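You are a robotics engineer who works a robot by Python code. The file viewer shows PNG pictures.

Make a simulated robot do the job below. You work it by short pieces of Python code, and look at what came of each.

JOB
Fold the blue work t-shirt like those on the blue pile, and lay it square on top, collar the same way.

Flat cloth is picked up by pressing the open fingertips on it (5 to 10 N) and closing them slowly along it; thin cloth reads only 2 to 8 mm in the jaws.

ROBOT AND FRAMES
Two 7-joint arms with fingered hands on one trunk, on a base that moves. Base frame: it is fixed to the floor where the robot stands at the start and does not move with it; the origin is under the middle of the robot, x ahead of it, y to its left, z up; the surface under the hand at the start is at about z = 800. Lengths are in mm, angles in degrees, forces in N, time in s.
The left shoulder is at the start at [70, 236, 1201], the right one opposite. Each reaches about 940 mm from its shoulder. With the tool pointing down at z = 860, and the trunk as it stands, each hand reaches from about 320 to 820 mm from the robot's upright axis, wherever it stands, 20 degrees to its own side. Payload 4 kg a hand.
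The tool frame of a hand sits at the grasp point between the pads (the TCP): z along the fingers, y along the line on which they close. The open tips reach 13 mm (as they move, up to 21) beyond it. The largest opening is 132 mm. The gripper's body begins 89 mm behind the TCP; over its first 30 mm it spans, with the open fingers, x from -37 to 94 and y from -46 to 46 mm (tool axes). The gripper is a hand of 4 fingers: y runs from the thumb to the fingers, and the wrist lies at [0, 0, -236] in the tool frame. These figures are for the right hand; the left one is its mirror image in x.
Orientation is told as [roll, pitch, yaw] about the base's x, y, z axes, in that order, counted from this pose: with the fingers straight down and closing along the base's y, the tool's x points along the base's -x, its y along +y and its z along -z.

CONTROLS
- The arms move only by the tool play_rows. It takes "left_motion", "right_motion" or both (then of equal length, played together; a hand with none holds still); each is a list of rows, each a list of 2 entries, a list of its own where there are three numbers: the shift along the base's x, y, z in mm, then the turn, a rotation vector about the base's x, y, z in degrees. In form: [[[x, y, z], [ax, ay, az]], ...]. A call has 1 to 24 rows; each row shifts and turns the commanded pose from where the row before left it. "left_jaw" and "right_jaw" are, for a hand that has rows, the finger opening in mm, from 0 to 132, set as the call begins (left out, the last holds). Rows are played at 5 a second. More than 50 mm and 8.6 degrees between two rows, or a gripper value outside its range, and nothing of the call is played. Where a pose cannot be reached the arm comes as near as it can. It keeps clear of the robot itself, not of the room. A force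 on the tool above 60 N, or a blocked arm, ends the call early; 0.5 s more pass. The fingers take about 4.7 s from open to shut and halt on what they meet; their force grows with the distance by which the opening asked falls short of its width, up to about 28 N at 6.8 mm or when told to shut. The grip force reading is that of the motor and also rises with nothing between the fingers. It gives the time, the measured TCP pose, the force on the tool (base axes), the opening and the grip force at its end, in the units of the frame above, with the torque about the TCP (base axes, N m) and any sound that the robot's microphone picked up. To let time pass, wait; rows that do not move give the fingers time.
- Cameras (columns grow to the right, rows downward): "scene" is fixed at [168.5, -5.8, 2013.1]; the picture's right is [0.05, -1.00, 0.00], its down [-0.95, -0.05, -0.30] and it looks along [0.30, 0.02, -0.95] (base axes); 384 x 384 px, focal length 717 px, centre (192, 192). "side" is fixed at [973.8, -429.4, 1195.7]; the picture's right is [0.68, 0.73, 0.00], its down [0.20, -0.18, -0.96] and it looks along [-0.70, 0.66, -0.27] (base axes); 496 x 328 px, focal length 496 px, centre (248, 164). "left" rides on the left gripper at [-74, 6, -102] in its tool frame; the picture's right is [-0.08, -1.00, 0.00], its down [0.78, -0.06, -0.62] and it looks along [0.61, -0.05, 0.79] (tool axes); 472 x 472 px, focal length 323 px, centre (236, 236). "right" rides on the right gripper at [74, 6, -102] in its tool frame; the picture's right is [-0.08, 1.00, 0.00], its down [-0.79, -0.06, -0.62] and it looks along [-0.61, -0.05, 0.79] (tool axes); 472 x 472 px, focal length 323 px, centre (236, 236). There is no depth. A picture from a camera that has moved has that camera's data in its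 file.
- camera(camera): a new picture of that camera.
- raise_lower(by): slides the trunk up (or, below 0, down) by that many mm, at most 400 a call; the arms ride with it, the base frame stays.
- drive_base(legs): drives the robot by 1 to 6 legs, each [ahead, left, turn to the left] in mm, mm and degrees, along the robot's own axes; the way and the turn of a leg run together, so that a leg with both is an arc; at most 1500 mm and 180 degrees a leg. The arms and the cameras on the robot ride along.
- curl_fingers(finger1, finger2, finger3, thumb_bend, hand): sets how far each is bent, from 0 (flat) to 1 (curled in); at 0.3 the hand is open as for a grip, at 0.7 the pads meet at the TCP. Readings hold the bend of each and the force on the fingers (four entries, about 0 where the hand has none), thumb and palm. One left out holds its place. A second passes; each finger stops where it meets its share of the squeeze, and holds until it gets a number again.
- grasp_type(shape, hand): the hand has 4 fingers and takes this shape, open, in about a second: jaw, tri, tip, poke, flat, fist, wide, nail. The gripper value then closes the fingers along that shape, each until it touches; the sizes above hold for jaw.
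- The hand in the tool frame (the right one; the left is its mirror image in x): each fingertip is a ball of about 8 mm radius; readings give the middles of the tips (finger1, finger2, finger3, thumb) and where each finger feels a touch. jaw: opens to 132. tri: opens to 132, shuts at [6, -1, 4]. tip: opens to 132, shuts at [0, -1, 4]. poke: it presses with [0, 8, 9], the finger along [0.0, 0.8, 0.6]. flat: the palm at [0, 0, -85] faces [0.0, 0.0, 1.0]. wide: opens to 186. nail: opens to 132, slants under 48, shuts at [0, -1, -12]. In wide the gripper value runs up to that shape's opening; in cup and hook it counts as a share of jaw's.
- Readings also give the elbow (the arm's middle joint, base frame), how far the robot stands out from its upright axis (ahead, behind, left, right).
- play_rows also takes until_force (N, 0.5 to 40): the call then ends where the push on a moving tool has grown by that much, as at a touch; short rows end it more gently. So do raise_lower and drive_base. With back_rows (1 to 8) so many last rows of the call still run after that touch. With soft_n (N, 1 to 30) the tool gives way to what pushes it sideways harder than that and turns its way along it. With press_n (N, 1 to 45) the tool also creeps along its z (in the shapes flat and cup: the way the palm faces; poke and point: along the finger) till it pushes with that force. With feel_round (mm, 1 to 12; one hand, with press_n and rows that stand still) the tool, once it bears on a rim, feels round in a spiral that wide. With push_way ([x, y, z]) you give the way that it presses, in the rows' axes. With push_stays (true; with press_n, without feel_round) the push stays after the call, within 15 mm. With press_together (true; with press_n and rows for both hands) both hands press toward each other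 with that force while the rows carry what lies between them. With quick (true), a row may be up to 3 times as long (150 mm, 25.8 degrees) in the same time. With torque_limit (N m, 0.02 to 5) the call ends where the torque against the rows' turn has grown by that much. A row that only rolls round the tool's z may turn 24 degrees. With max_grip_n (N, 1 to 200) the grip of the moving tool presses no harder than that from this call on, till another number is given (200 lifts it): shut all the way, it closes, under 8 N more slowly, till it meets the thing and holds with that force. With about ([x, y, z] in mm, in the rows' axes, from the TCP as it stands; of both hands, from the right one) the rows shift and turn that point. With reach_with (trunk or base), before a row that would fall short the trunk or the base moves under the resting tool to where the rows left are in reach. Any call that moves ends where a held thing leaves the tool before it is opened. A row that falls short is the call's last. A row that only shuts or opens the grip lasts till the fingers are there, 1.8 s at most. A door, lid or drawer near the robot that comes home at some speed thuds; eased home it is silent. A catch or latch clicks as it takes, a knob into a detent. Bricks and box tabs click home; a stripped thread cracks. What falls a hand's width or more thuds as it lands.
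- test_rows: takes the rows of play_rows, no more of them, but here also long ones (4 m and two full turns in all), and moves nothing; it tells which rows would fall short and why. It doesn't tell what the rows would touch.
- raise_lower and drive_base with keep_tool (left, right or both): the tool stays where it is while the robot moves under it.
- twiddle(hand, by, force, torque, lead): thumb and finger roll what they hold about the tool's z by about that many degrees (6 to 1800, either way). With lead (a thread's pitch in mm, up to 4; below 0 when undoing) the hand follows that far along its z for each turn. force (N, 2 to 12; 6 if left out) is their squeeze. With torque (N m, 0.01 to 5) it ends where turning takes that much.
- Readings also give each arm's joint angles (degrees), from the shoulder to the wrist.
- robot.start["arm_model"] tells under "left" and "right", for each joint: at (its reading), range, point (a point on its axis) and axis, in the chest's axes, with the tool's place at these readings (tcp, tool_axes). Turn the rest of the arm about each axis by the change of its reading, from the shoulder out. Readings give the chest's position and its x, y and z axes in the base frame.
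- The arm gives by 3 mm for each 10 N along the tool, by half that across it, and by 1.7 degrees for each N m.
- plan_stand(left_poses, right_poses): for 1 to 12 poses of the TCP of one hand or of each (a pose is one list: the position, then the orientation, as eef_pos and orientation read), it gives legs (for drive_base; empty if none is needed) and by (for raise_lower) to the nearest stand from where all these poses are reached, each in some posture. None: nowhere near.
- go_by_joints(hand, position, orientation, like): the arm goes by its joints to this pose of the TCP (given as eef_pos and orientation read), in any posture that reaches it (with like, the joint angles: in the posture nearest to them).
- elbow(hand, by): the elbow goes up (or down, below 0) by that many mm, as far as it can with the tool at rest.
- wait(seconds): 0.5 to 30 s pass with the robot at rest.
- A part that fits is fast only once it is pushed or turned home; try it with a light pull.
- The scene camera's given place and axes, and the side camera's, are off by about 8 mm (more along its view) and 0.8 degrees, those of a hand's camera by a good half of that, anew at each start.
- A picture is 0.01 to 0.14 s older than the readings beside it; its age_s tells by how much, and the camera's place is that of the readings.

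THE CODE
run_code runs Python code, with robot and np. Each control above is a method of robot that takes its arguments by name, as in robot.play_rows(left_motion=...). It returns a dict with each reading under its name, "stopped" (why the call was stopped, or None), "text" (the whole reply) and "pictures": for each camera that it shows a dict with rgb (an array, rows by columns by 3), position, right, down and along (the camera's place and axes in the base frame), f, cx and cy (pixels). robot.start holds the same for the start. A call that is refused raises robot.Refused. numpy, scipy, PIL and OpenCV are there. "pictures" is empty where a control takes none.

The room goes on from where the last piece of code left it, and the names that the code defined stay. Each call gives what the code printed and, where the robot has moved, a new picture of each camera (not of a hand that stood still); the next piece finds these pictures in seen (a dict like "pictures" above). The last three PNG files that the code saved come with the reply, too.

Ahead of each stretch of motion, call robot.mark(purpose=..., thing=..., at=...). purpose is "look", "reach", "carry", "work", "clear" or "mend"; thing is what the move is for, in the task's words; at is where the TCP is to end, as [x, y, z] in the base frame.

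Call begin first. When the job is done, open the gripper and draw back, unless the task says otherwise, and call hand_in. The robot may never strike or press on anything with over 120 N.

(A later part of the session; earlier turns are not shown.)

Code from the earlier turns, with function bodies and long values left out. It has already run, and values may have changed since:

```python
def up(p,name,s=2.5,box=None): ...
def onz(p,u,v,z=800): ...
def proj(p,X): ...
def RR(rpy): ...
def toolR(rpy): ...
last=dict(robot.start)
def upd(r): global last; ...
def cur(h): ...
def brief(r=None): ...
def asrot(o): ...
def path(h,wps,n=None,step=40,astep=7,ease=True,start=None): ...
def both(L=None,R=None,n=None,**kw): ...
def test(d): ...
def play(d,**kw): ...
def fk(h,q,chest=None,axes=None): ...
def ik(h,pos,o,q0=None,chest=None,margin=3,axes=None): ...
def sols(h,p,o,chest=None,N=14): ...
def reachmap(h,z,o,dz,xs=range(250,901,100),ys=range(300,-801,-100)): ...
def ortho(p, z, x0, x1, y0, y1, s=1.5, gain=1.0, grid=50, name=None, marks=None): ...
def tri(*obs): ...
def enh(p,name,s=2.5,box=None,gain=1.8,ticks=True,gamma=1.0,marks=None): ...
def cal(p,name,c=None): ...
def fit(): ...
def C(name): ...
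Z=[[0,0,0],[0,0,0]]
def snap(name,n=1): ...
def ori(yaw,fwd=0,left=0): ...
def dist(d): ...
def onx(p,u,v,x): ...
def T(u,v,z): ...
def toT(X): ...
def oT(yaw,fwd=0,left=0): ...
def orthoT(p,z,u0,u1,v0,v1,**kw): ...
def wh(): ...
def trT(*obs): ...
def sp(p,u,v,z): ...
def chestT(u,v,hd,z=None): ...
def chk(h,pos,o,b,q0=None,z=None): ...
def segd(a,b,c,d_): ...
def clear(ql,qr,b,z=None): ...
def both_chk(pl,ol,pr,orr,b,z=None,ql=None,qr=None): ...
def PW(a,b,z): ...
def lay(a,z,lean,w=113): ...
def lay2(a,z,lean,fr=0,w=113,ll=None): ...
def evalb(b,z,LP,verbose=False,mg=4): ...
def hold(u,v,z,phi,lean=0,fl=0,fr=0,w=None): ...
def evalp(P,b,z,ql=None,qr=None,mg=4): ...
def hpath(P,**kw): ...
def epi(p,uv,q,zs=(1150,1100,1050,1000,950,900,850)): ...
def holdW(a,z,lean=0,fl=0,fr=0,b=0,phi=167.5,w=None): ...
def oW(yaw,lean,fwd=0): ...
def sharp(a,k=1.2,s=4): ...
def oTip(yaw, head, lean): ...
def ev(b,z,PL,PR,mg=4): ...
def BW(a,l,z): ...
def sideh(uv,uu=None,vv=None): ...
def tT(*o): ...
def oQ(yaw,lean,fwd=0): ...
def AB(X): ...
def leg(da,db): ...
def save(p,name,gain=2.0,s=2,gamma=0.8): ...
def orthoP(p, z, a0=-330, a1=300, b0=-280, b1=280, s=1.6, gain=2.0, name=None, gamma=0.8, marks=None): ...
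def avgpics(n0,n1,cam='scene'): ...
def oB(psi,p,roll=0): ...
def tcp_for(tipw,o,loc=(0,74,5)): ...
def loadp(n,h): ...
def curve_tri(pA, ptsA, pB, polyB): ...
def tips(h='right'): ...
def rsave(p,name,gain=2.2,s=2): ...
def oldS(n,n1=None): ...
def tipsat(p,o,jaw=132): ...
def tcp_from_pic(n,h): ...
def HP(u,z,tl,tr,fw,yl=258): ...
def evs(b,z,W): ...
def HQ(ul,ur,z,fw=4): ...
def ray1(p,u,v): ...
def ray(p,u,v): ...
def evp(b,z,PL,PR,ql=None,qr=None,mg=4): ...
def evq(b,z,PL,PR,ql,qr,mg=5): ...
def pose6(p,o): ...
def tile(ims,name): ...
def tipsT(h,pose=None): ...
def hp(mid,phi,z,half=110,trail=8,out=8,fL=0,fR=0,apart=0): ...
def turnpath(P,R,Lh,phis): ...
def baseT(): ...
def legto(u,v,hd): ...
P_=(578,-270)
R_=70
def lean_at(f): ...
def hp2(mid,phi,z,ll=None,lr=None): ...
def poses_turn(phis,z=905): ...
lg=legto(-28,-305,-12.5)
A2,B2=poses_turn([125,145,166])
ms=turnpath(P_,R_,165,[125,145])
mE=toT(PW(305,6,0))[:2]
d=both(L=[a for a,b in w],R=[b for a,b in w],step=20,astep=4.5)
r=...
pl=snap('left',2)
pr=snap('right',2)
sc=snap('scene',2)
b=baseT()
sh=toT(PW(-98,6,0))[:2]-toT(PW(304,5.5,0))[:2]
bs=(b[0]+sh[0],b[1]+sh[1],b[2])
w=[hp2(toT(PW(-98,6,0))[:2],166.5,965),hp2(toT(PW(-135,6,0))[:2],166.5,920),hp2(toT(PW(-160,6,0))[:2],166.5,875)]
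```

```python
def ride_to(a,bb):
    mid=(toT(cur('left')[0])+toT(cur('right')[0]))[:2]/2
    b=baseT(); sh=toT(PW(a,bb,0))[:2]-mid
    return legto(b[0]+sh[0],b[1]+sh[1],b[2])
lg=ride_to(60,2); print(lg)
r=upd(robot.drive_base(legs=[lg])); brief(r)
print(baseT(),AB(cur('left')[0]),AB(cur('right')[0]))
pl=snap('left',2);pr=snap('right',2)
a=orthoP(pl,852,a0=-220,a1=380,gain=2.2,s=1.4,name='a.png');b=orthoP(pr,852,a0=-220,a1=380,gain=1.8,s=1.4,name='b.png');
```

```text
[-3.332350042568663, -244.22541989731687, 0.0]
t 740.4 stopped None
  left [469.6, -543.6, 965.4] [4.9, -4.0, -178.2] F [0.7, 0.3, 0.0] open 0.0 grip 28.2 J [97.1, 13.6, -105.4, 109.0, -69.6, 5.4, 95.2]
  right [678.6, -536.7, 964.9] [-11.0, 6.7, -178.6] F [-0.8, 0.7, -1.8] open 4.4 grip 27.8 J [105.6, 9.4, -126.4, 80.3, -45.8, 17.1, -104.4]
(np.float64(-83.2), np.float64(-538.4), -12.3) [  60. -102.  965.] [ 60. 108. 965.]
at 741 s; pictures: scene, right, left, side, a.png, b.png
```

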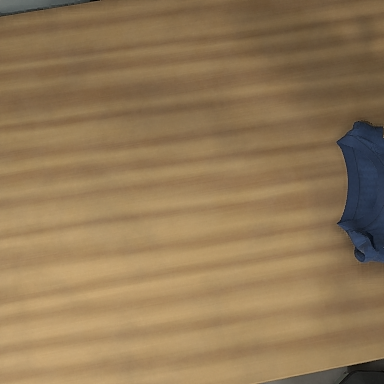

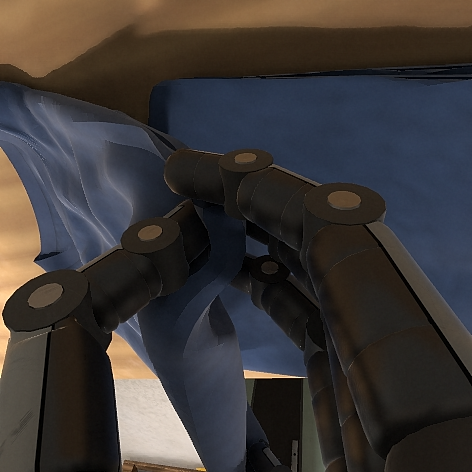

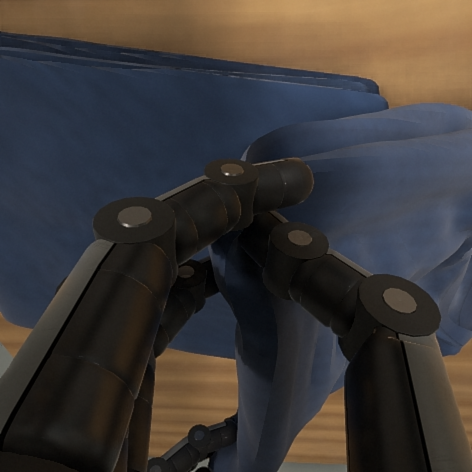

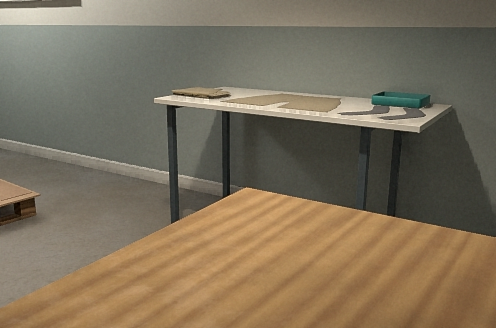

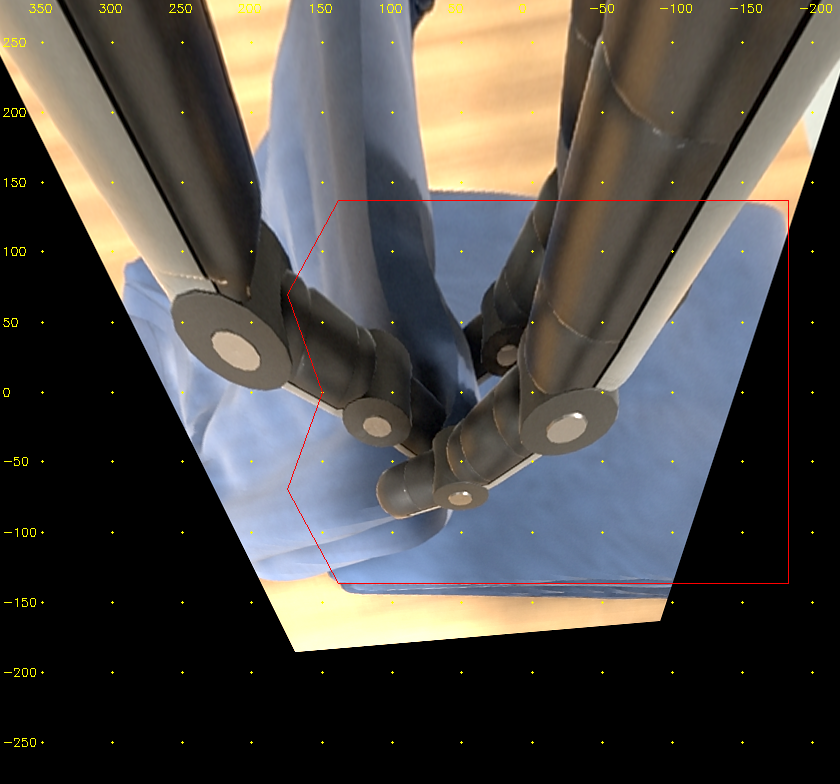

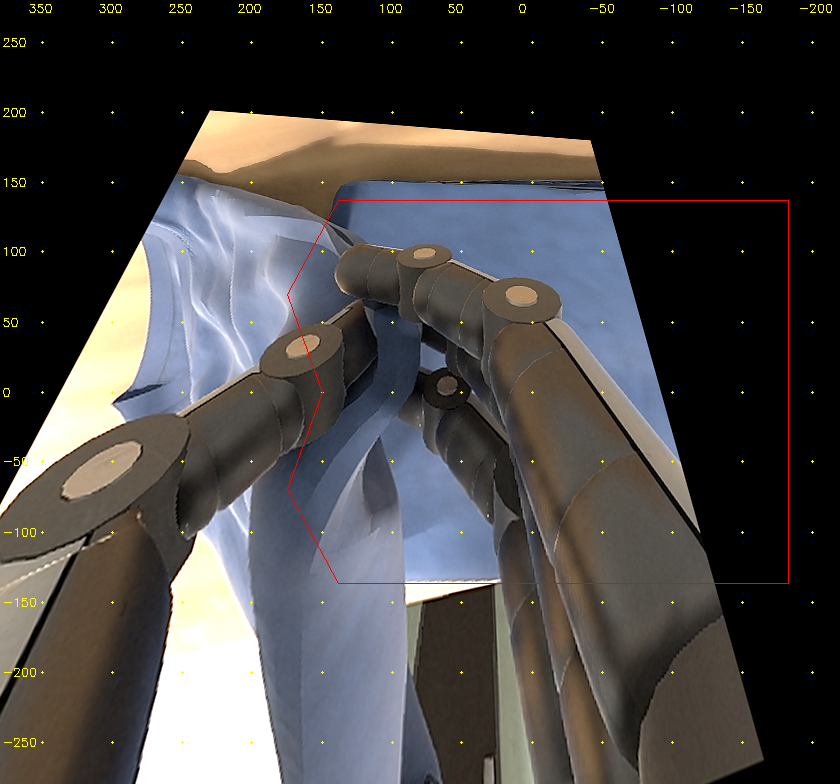

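```python
sc=snap('scene',3)
for nm,px in dict(tipFar=(337,143),tipNear=(337,223),shFar=(361,121),shNear=(360,262),sideFar=(383,126),sideNear=(383,259)).items():
    print(nm,[AB(onz(sc,*px,z)).tolist() for z in (810,825)])
orthoP(sc,815,a0=200,a1=420,b0=-200,b1=220,gain=2.0,s=2.2,name='c.png');
save(pl,'a.png',gain=2.4);save(pr,'b.png',gain=2.0)
```

```text
tipFar [[338.0, 107.0, 810.0], [342.0, 100.0, 825.0]]
tipNear [[343.0, -44.0, 810.0], [346.0, -49.0, 825.0]]
shFar [[293.0, 152.0, 810.0], [297.0, 145.0, 825.0]]
shNear [[305.0, -113.0, 810.0], [309.0, -116.0, 825.0]]
sideFar [[253.0, 143.0, 810.0], [257.0, 137.0, 825.0]]
sideNear [[265.0, -106.0, 810.0], [269.0, -109.0, 825.0]]
at 741 s; pictures: c.png, a.png, b.png
```

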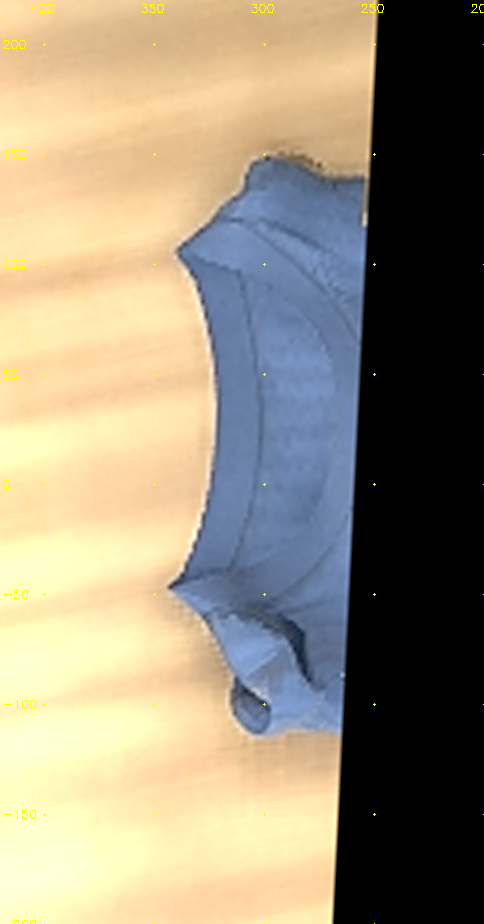

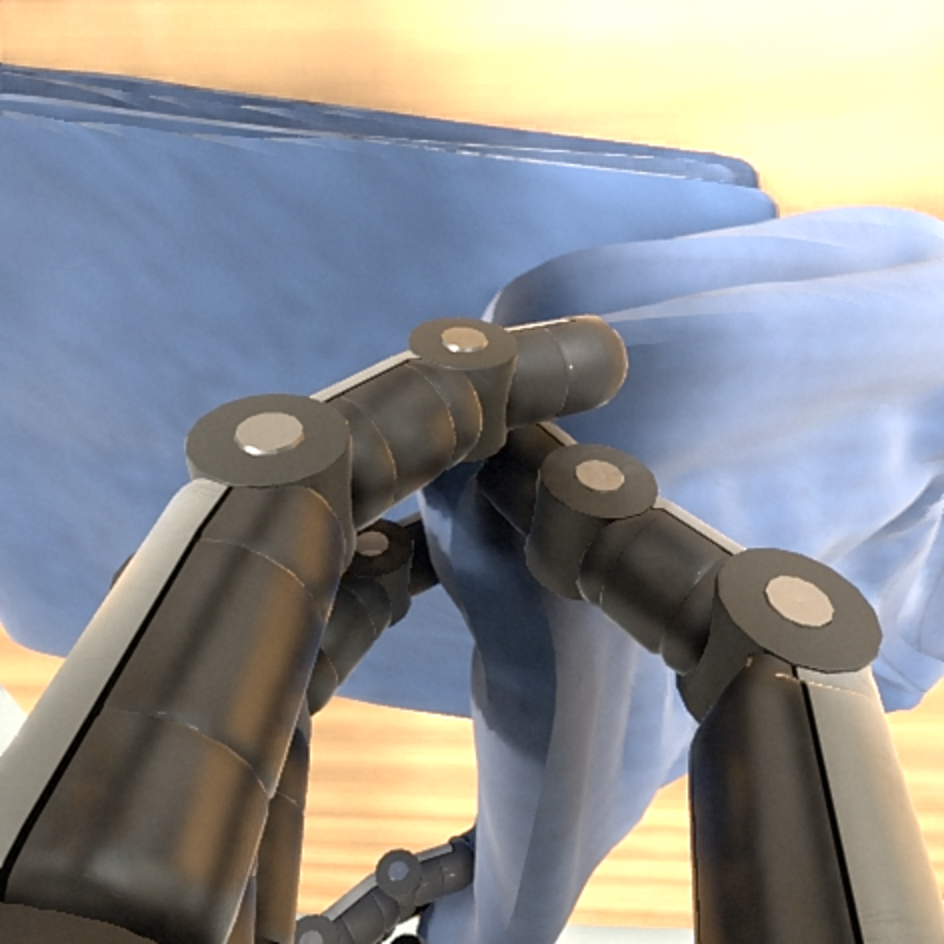

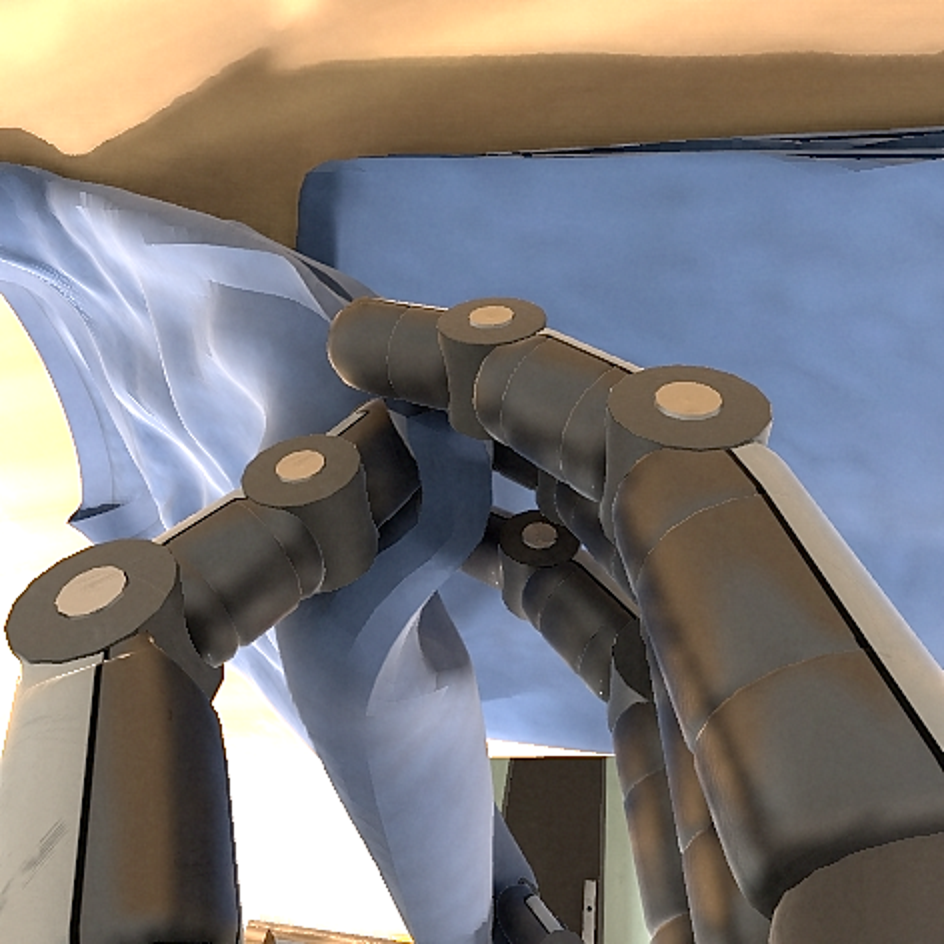

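```python
lg=ride_to(-92,-2); print(lg)
r=upd(robot.drive_base(legs=[lg])); brief(r)
print(baseT(),AB(cur('left')[0]),AB(cur('right')[0]))
pl=snap('left',2);pr=snap('right',2)
save(pr,'c.png',gain=2.0)
a=orthoP(pl,852,a0=-300,a1=300,gain=2.2,s=1.4,name='a.png');b=orthoP(pr,852,a0=-300,a1=300,gain=1.8,s=1.4,name='b.png');
```

```text
[-5.509192532881869, -151.76760975240643, 0.0]
t 743.2 stopped None
  left [468.5, -697.0, 965.4] [4.8, -4.0, -178.3] F [0.4, 0.5, 0.1] open 0.0 grip 27.8 J [97.1, 13.6, -105.4, 109.0, -69.6, 5.4, 95.2]
  right [677.5, -690.4, 965.0] [-11.0, 6.7, -178.7] F [-0.9, 0.4, -2.0] open 4.4 grip 27.8 J [105.6, 9.4, -126.4, 80.3, -45.8, 17.1, -104.4]
(np.float64(-120.1), np.float64(-685.4), -12.7) [ -94. -107.  965.] [-94. 102. 965.]
at 743 s; pictures: scene, right, left, side, c.png, a.png, b.png
```

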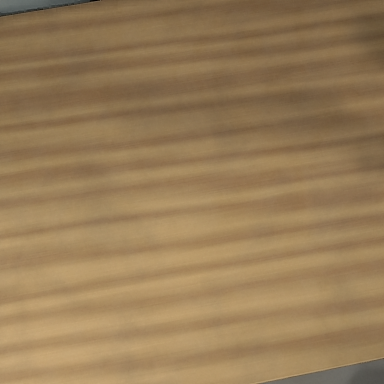

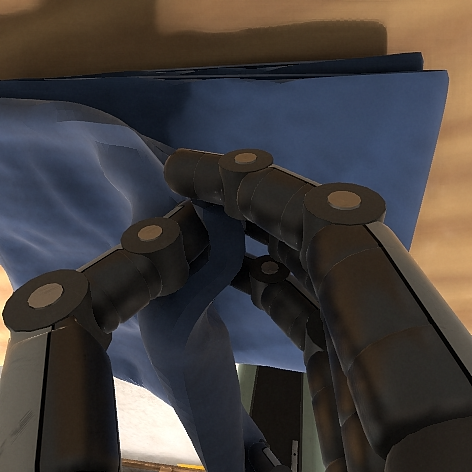

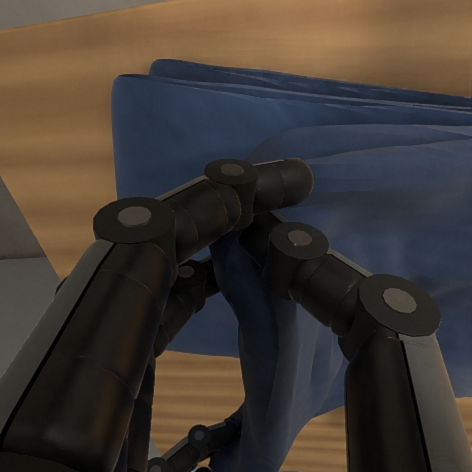

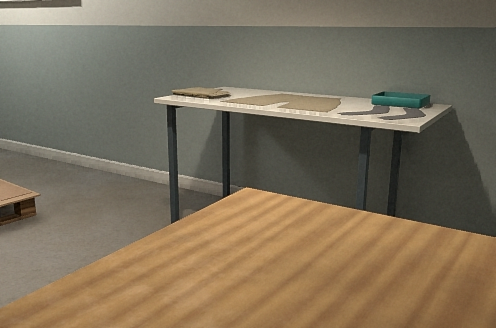

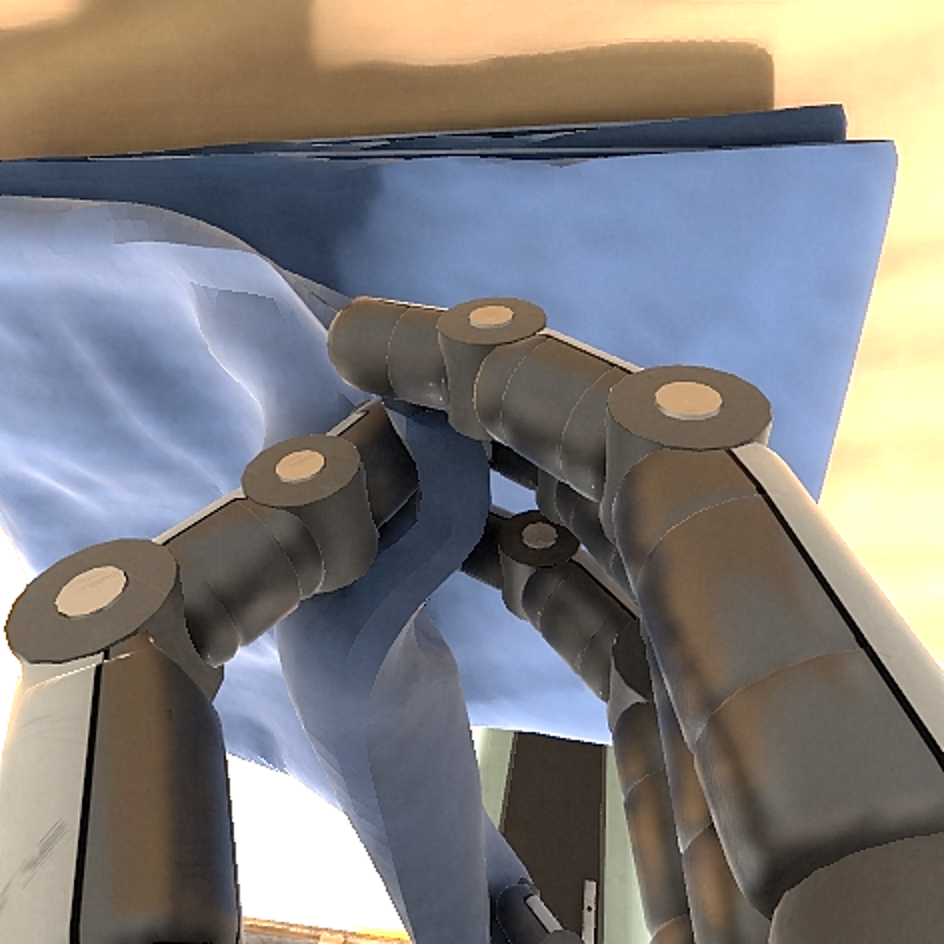

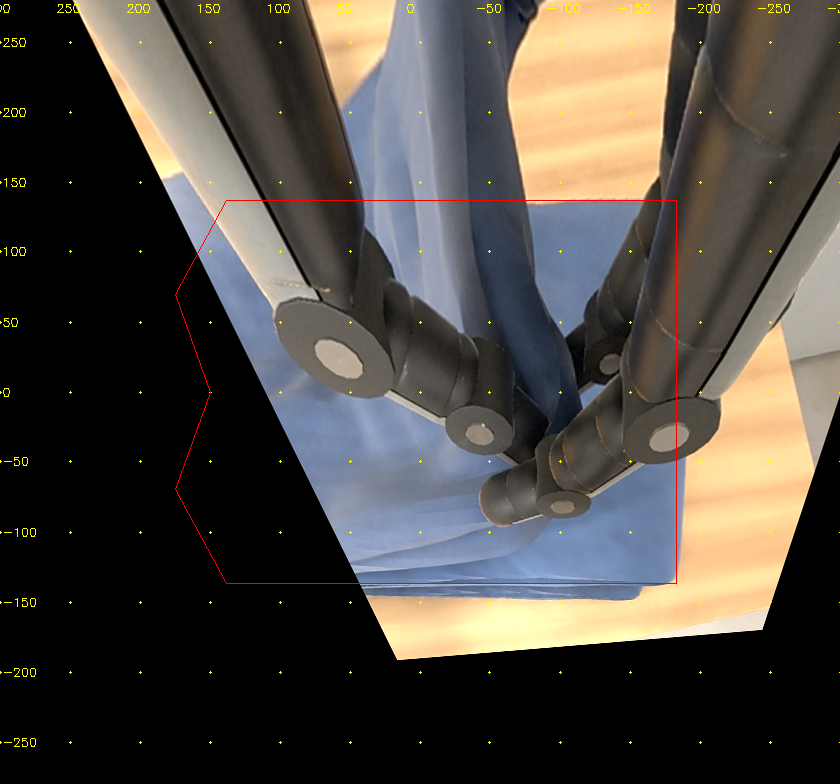

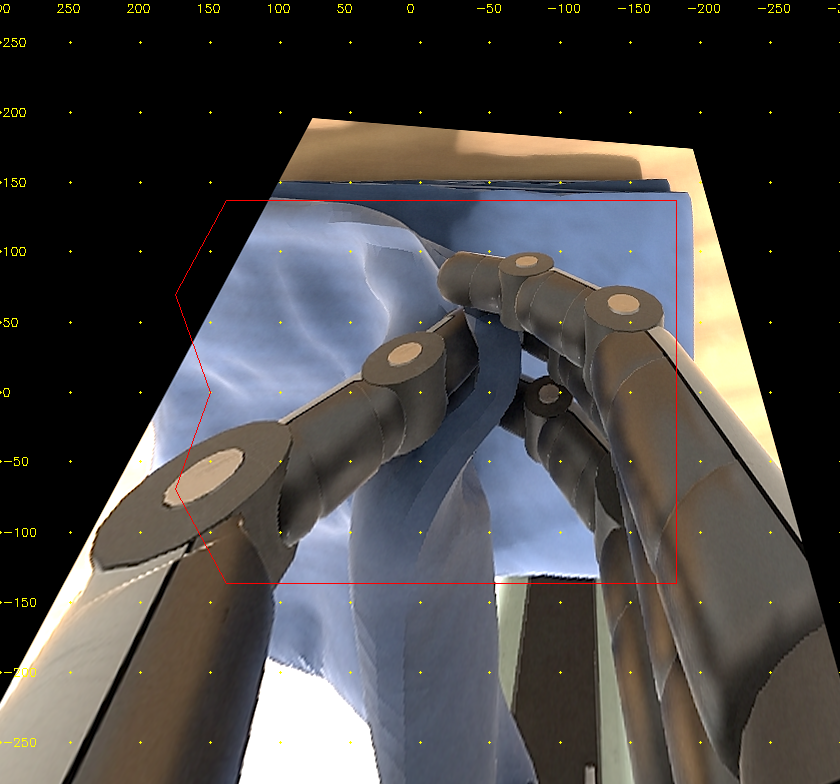

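```python
w=[hp2(toT(PW(-128,0,0))[:2],166.3,932),hp2(toT(PW(-152,3,0))[:2],166,898),hp2(toT(PW(-166,4,0))[:2],166,877,None,(8,7))]
d=both(L=[a for a,b in w],R=[b for a,b in w],step=14,astep=4)
r=test(d)
if 'short' not in r['text']: r=play(d)
print(baseT(),AB(cur('left')[0]),AB(cur('right')[0])); print(tips('left'),tips('right'))
pl=snap('left',2);pr=snap('right',2)
save(pl,'a.png',gain=2.4);save(pr,'b.png',gain=2.0)
a=orthoP(pl,858,a0=-260,a1=100,gain=2.2,s=1.3);b=orthoP(pr,858,a0=-260,a1=100,gain=1.8,s=1.3); tile([np.array(a),np.array(b)],'c.png')
```

```text
every row is in reach
left fingertips at the last pose, as now bent (base frame): [[454.0, -754.0, 880.0], [477.0, -781.0, 871.0], [500.0, -770.0, 872.0], [477.0, -760.0, 875.0]]
right fingertips at the last pose, as now bent (base frame): [[708.0, -749.0, 883.0], [687.0, -766.0, 869.0], [664.0, -757.0, 872.0], [686.0, -748.0, 879.0]]
t 746.1 stopped None
  left [477.2, -765.7, 878.4] [4.8, -3.9, -178.2] F [1.5, 1.9, 3.9] open 0.0 grip 28.1 J [87.6, 0.1, -110.3, 91.3, -64.8, 0.8, 91.2]
  right [686.7, -761.2, 877.8] [-8.8, 6.4, -178.7] F [-1.0, 1.7, 0.4] open 4.4 grip 28.2 J [95.1, 15.5, -126.2, 75.5, -46.0, 11.0, -115.4]
(np.float64(-120.1), np.float64(-685.2), -12.6) [-163. -101.  878.] [-165.  109.  878.]
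[[-150.0, -123.0, 881.0], [-176.0, -101.0, 873.0], [-166.0, -78.0, 874.0], [-157.0, -101.0, 877.0]] [[-152.0, 131.0, 883.0], [-169.0, 110.0, 870.0], [-159.0, 86.0, 873.0], [-150.0, 108.0, 880.0]]
at 747 s; pictures: scene, right, left, side, a.png, b.png, c.png
```

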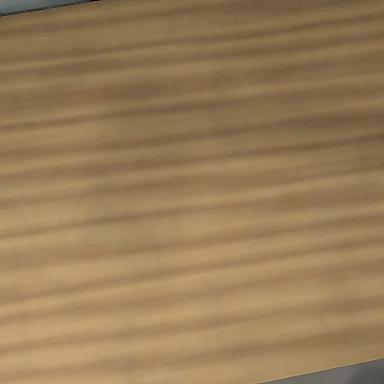

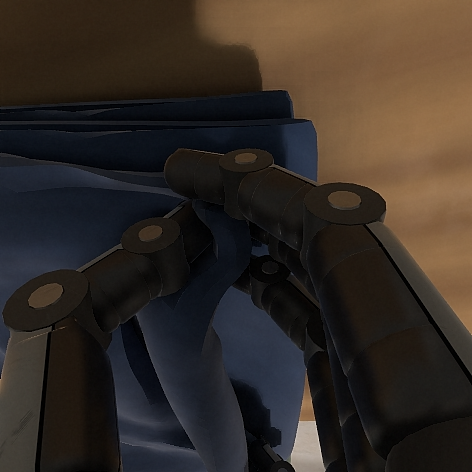

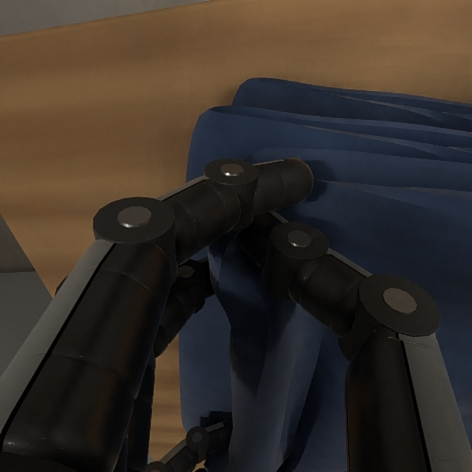

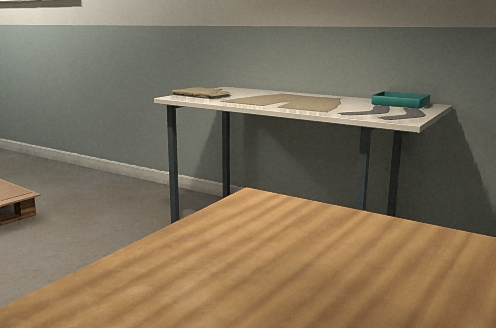

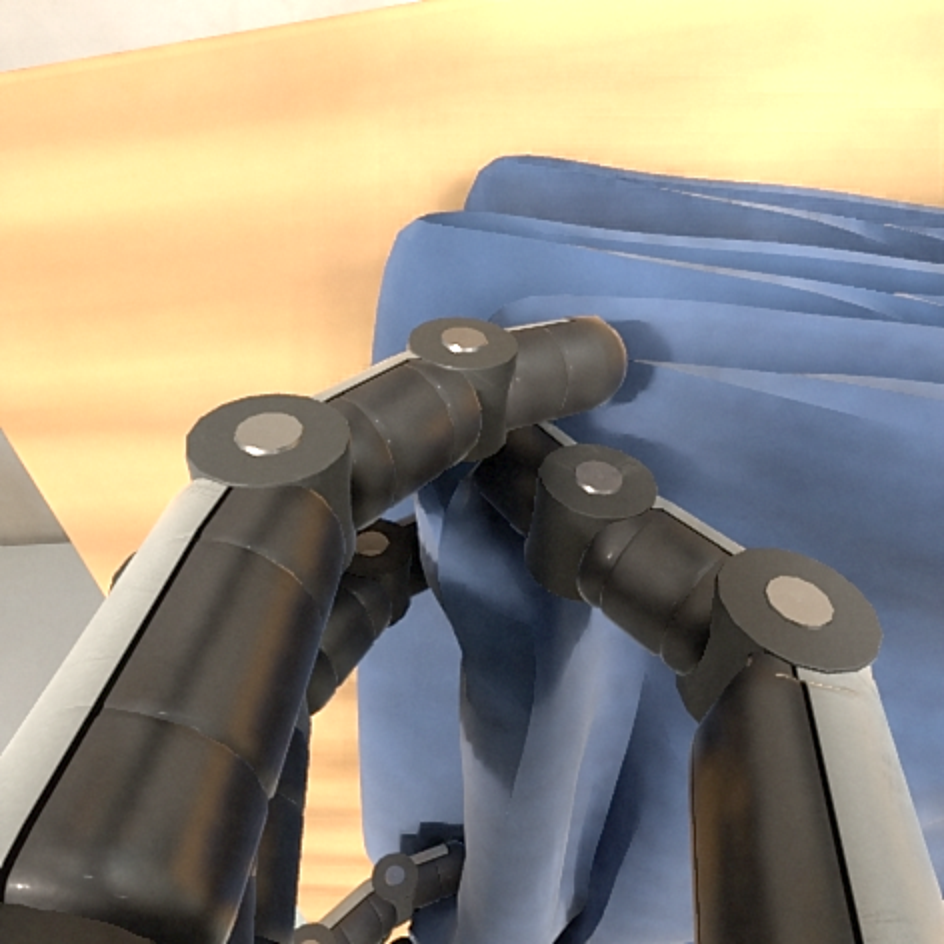

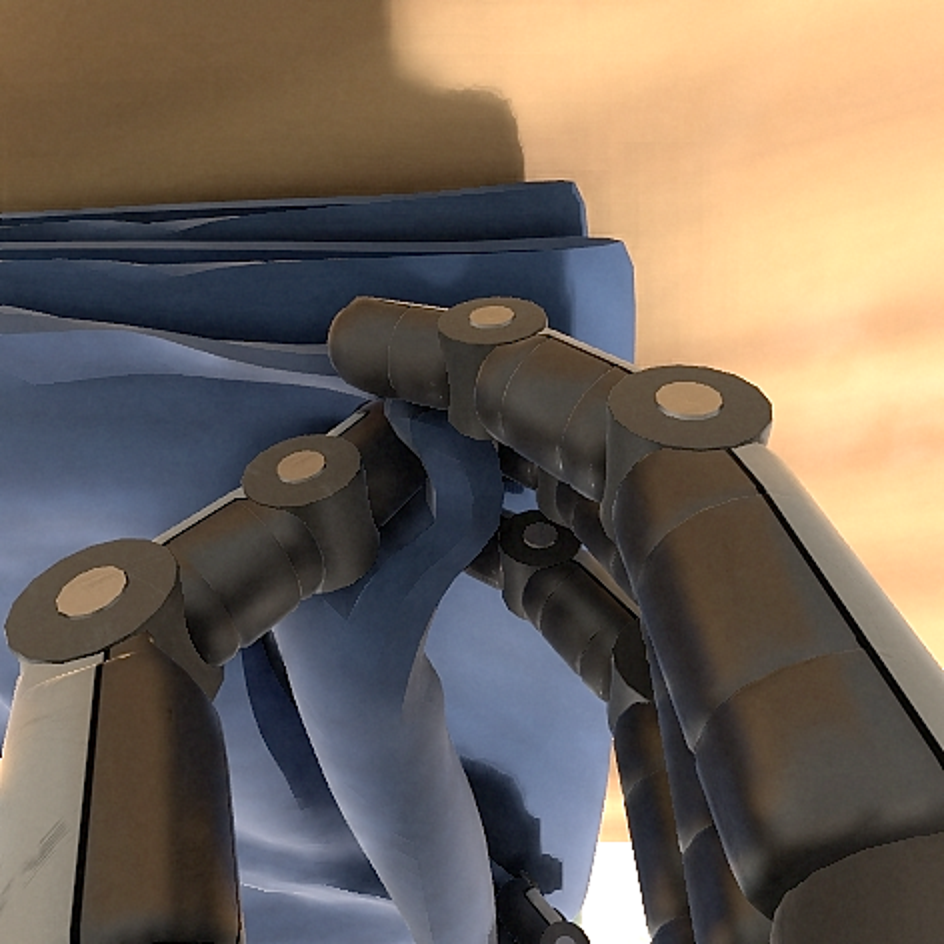

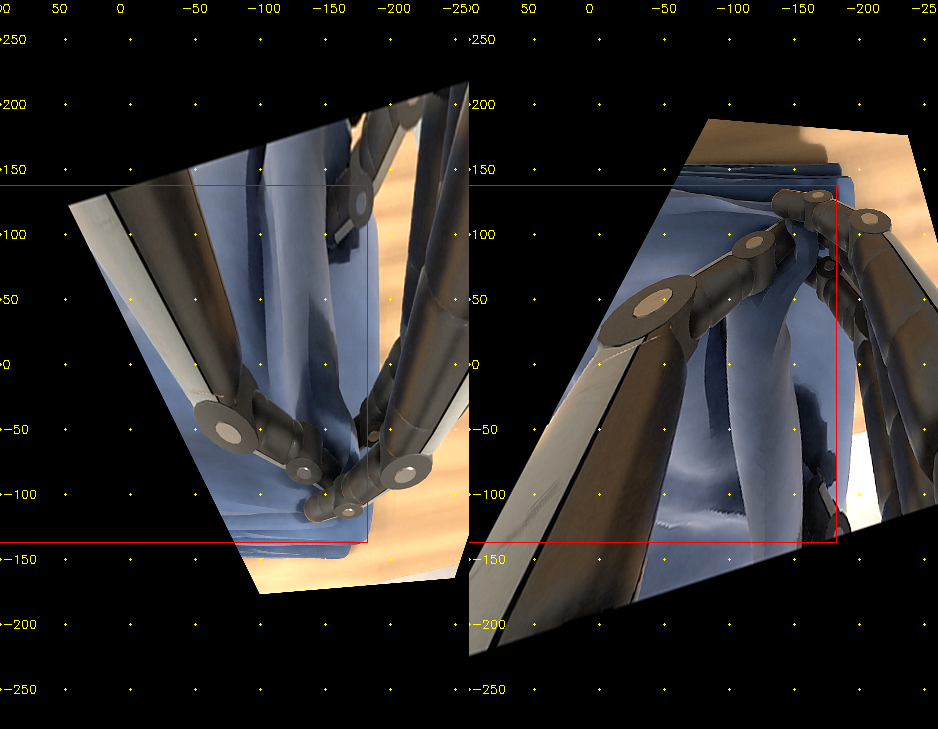

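```python
robot.mark(purpose='clear',thing='blue work t-shirt',at=PW(-190,-100,930).tolist())
up_=[[[0,-1,2.5],[0,0,0]],[[0,-1,2],[0,0,0]]]
r=play({'left_motion':up_+[Z]*8,'right_motion':up_+[Z]*8},left_jaw=48,right_jaw=48)
print(tips('left'),tips('right'))
pl=snap('left',2);pr=snap('right',2)
save(pl,'a.png',gain=2.4);save(pr,'b.png',gain=2.2)
```

```text
t 749.5 stopped None
  left [477.7, -769.2, 881.9] [4.9, -4.0, -178.2] F [0.5, 0.5, 1.1] open 48.8 grip 0.1 J [87.9, -0.2, -109.9, 91.2, -65.1, 1.1, 91.4]
  right [686.9, -764.2, 881.7] [-8.7, 6.4, -178.7] F [-0.5, 0.5, -1.6] open 47.1 grip 0.0 J [95.7, 15.9, -126.2, 76.0, -46.4, 11.1, -115.4]
[[-199.0, -123.0, 881.0], [-198.0, -100.0, 879.0], [-199.0, -77.0, 878.0], [-133.0, -101.0, 876.0]] [[-200.0, 132.0, 874.0], [-198.0, 109.0, 872.0], [-198.0, 86.0, 870.0], [-133.0, 109.0, 883.0]]
at 750 s; pictures: scene, right, left, side, a.png, b.png
```

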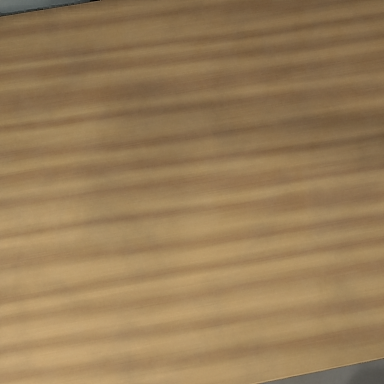

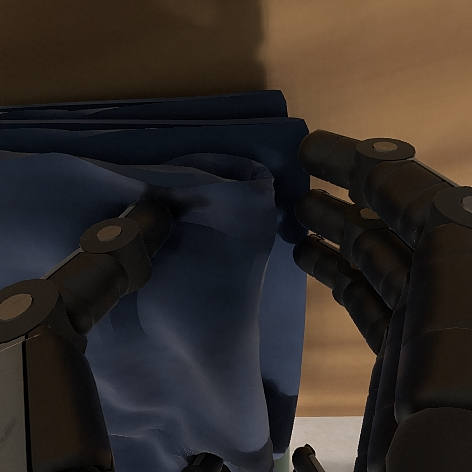

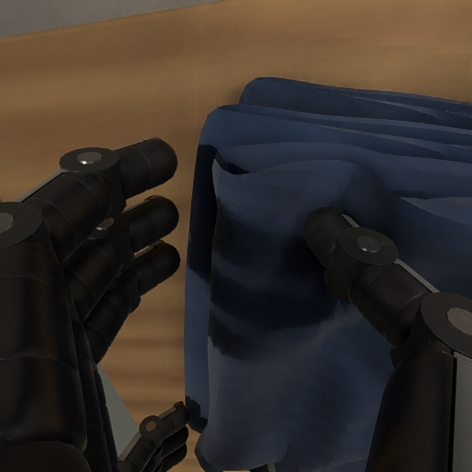

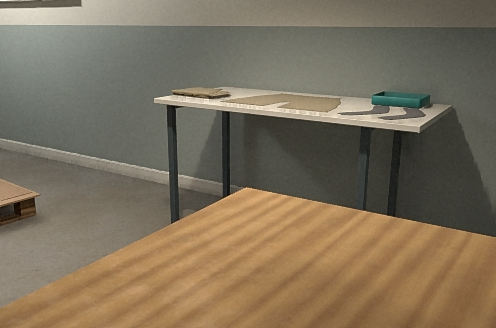

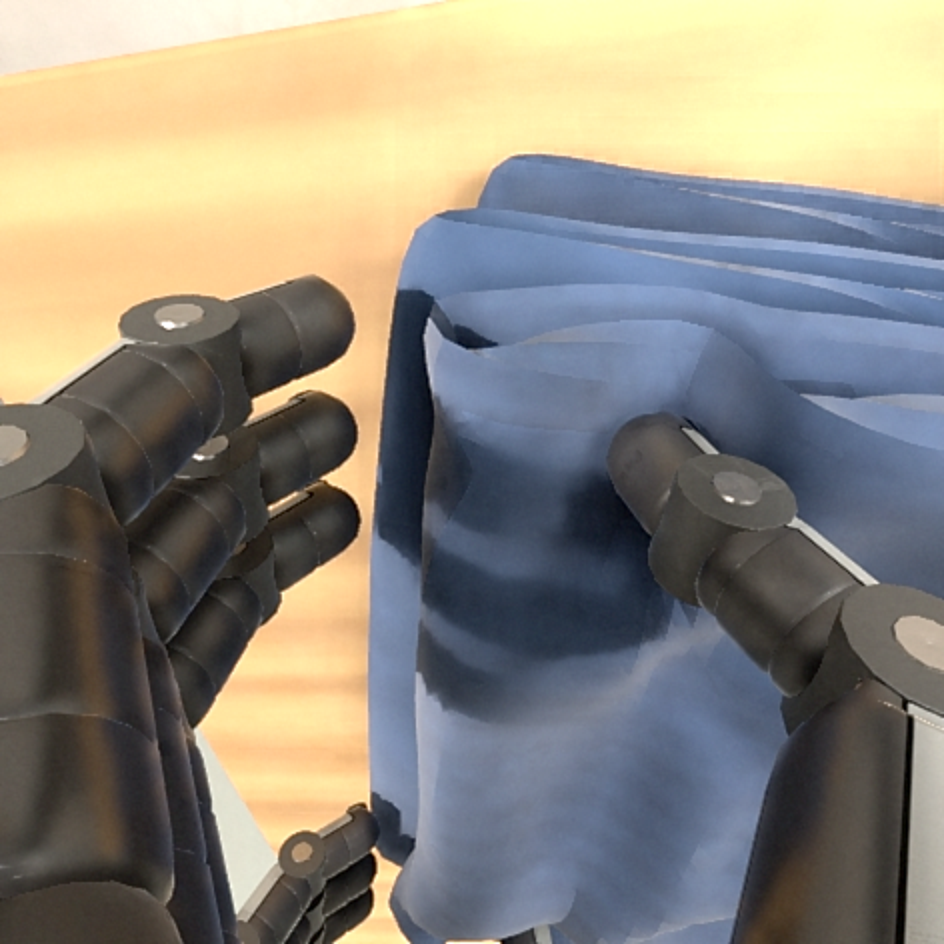

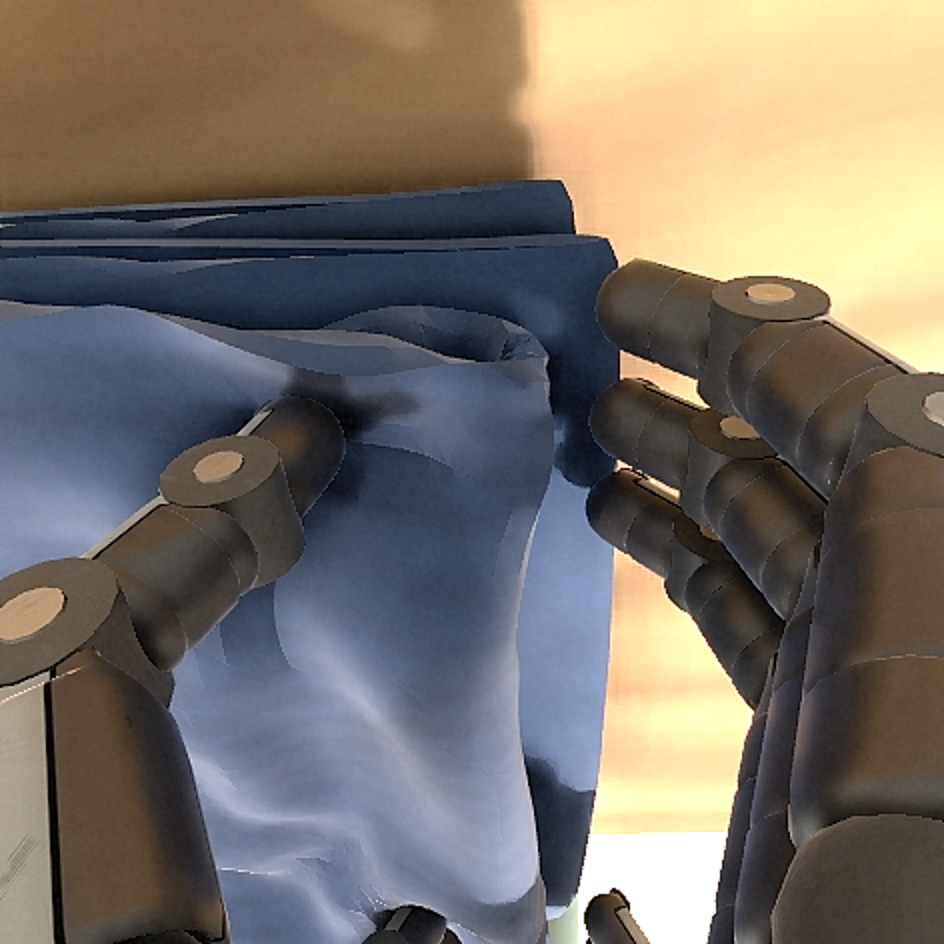

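```python
pL,oL_=cur('left'); pR,oR_=cur('right')
Lw=[(pL+PW(-10,0,8)-PW(0,0,0),None),(pL+PW(-12,0,35)-PW(0,0,0),None),(pL+PW(10,-4,95)-PW(0,0,0),None)]
Rw=[(pR+PW(-10,0,8)-PW(0,0,0),None),(pR+PW(-12,0,35)-PW(0,0,0),None),(pR+PW(10,4,95)-PW(0,0,0),None)]
d=both(L=Lw,R=Rw,step=16)
r=test(d)
if 'short' not in r['text']: r=play(d)
pl=snap('left',2);pr=snap('right',2)
a=orthoP(pl,870,a0=-260,a1=260,gain=2.2,s=1.5,name='a.png');b=orthoP(pr,870,a0=-260,a1=260,gain=2.0,s=1.5,name='b.png')
```

```text
every row is in reach
left fingertips at the last pose, as now bent (base frame): [[451.0, -792.0, 976.0], [474.0, -792.0, 975.0], [497.0, -791.0, 973.0], [472.0, -726.0, 971.0]]
right fingertips at the last pose, as now bent (base frame): [[715.0, -785.0, 969.0], [692.0, -785.0, 967.0], [669.0, -786.0, 964.0], [689.0, -720.0, 978.0]]
t 751.8 stopped None
  left [473.6, -759.4, 976.5] [5.3, -3.9, -178.7] F [0.6, 0.5, 0.1] open 48.6 grip 0.0 J [98.5, 3.8, -104.3, 100.7, -69.2, 8.8, 97.1]
  right [691.0, -754.9, 976.6] [-8.8, 6.4, -178.8] F [-0.3, 0.7, -1.4] open 47.1 grip 0.1 J [105.0, 17.1, -122.4, 80.6, -53.4, 16.2, -113.1]
at 752 s; pictures: scene, right, left, side, a.png, b.png
```

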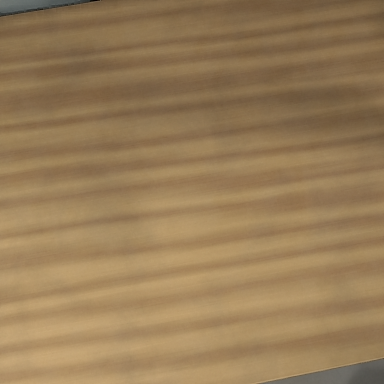

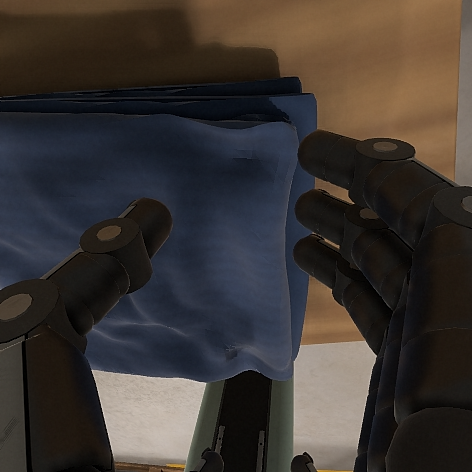

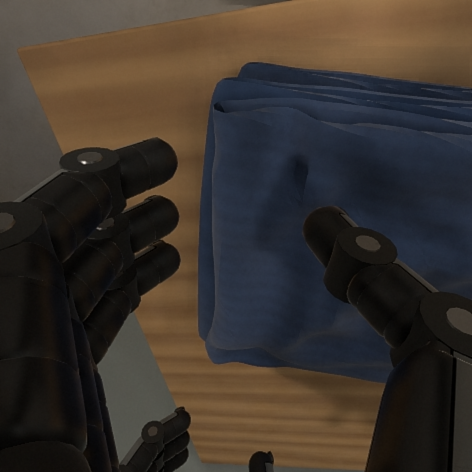

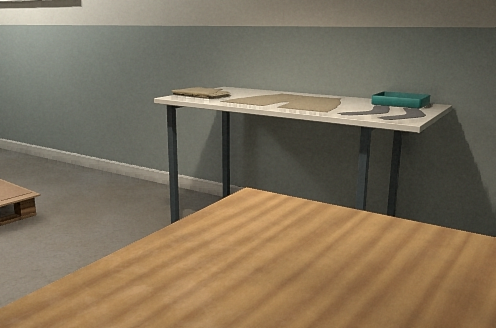

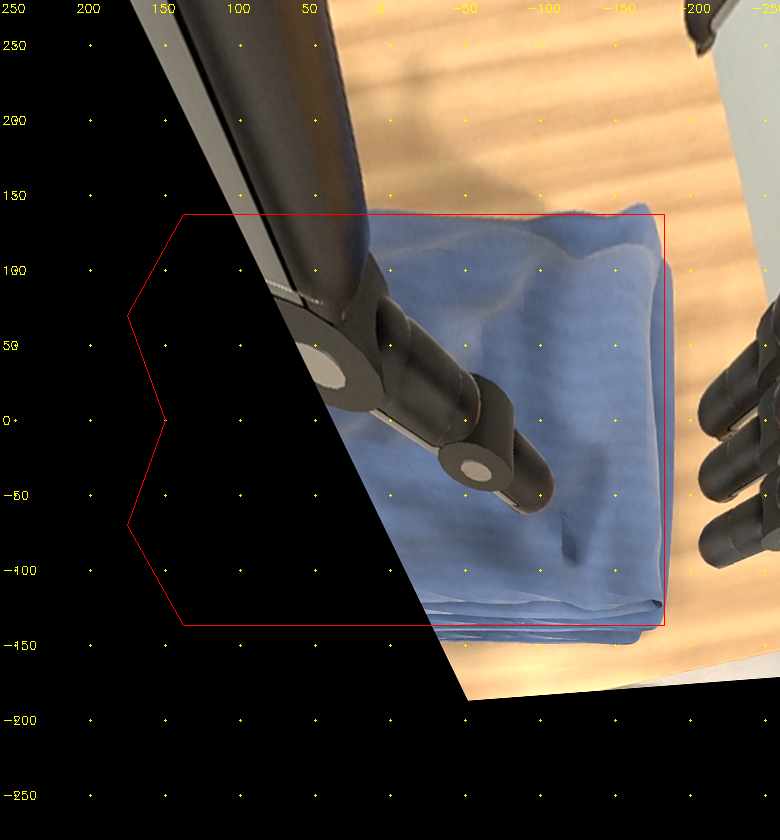

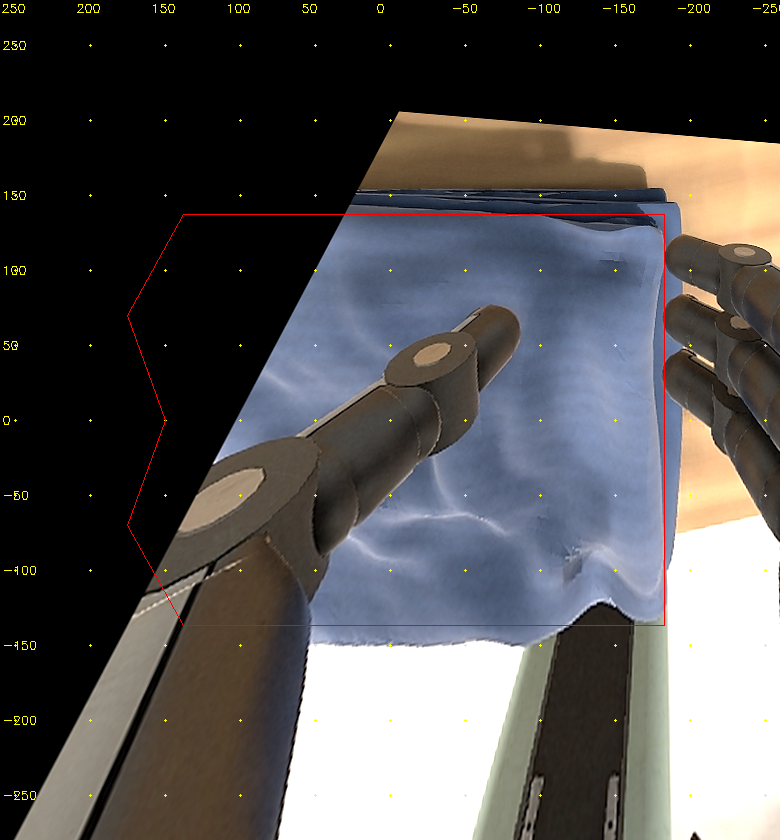

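```python
Lw=[(PW(-90,-120,1040),oQ(180,-3,-4)),(PW(-5,-135,1085),oQ(182,0,-6))]
Rw=[(PW(-140,115,1035),oQ(180,-6,8)),(PW(-75,125,1085),oQ(172,-4,10))]
d=both(L=Lw,R=Rw,step=30)
r=test(d)
if 'short' not in r['text']:
    robot.mark(purpose='clear',thing='blue work t-shirt',at=Lw[-1][0].tolist())
    r=play(d,left_jaw=132,right_jaw=132)
pl=snap('left',3);pr=snap('right',3)
a=orthoP(pl,870,a0=-260,a1=260,b0=-220,b1=220,gain=2.2,s=1.8,name='a.png');b=orthoP(pr,870,a0=-260,a1=260,b0=-220,b1=220,gain=2.0,s=1.8,name='b.png')
```

```text
every row is in reach
left fingertips at the last pose, as now bent (base frame): [[417.0, -643.0, 1082.0], [439.0, -641.0, 1080.0], [462.0, -640.0, 1078.0], [435.0, -575.0, 1082.0]]
right fingertips at the last pose, as now bent (base frame): [[720.0, -704.0, 1081.0], [697.0, -702.0, 1077.0], [675.0, -699.0, 1073.0], [704.0, -636.0, 1084.0]]
t 754.1 stopped None
  left [438.0, -608.5, 1085.2] [-0.4, -5.8, -176.1] F [0.8, 0.3, 0.1] open 132.1 grip 0.0 J [120.1, 24.0, -108.3, 123.8, -69.4, 25.3, 101.3]
  right [700.1, -669.6, 1084.8] [-5.1, 9.1, 173.4] F [-0.6, 0.6, -1.7] open 131.9 grip 0.2 J [113.2, 2.8, -117.2, 71.1, -65.1, 22.2, -101.2]
at 754 s; pictures: scene, right, left, side, a.png, b.png
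```

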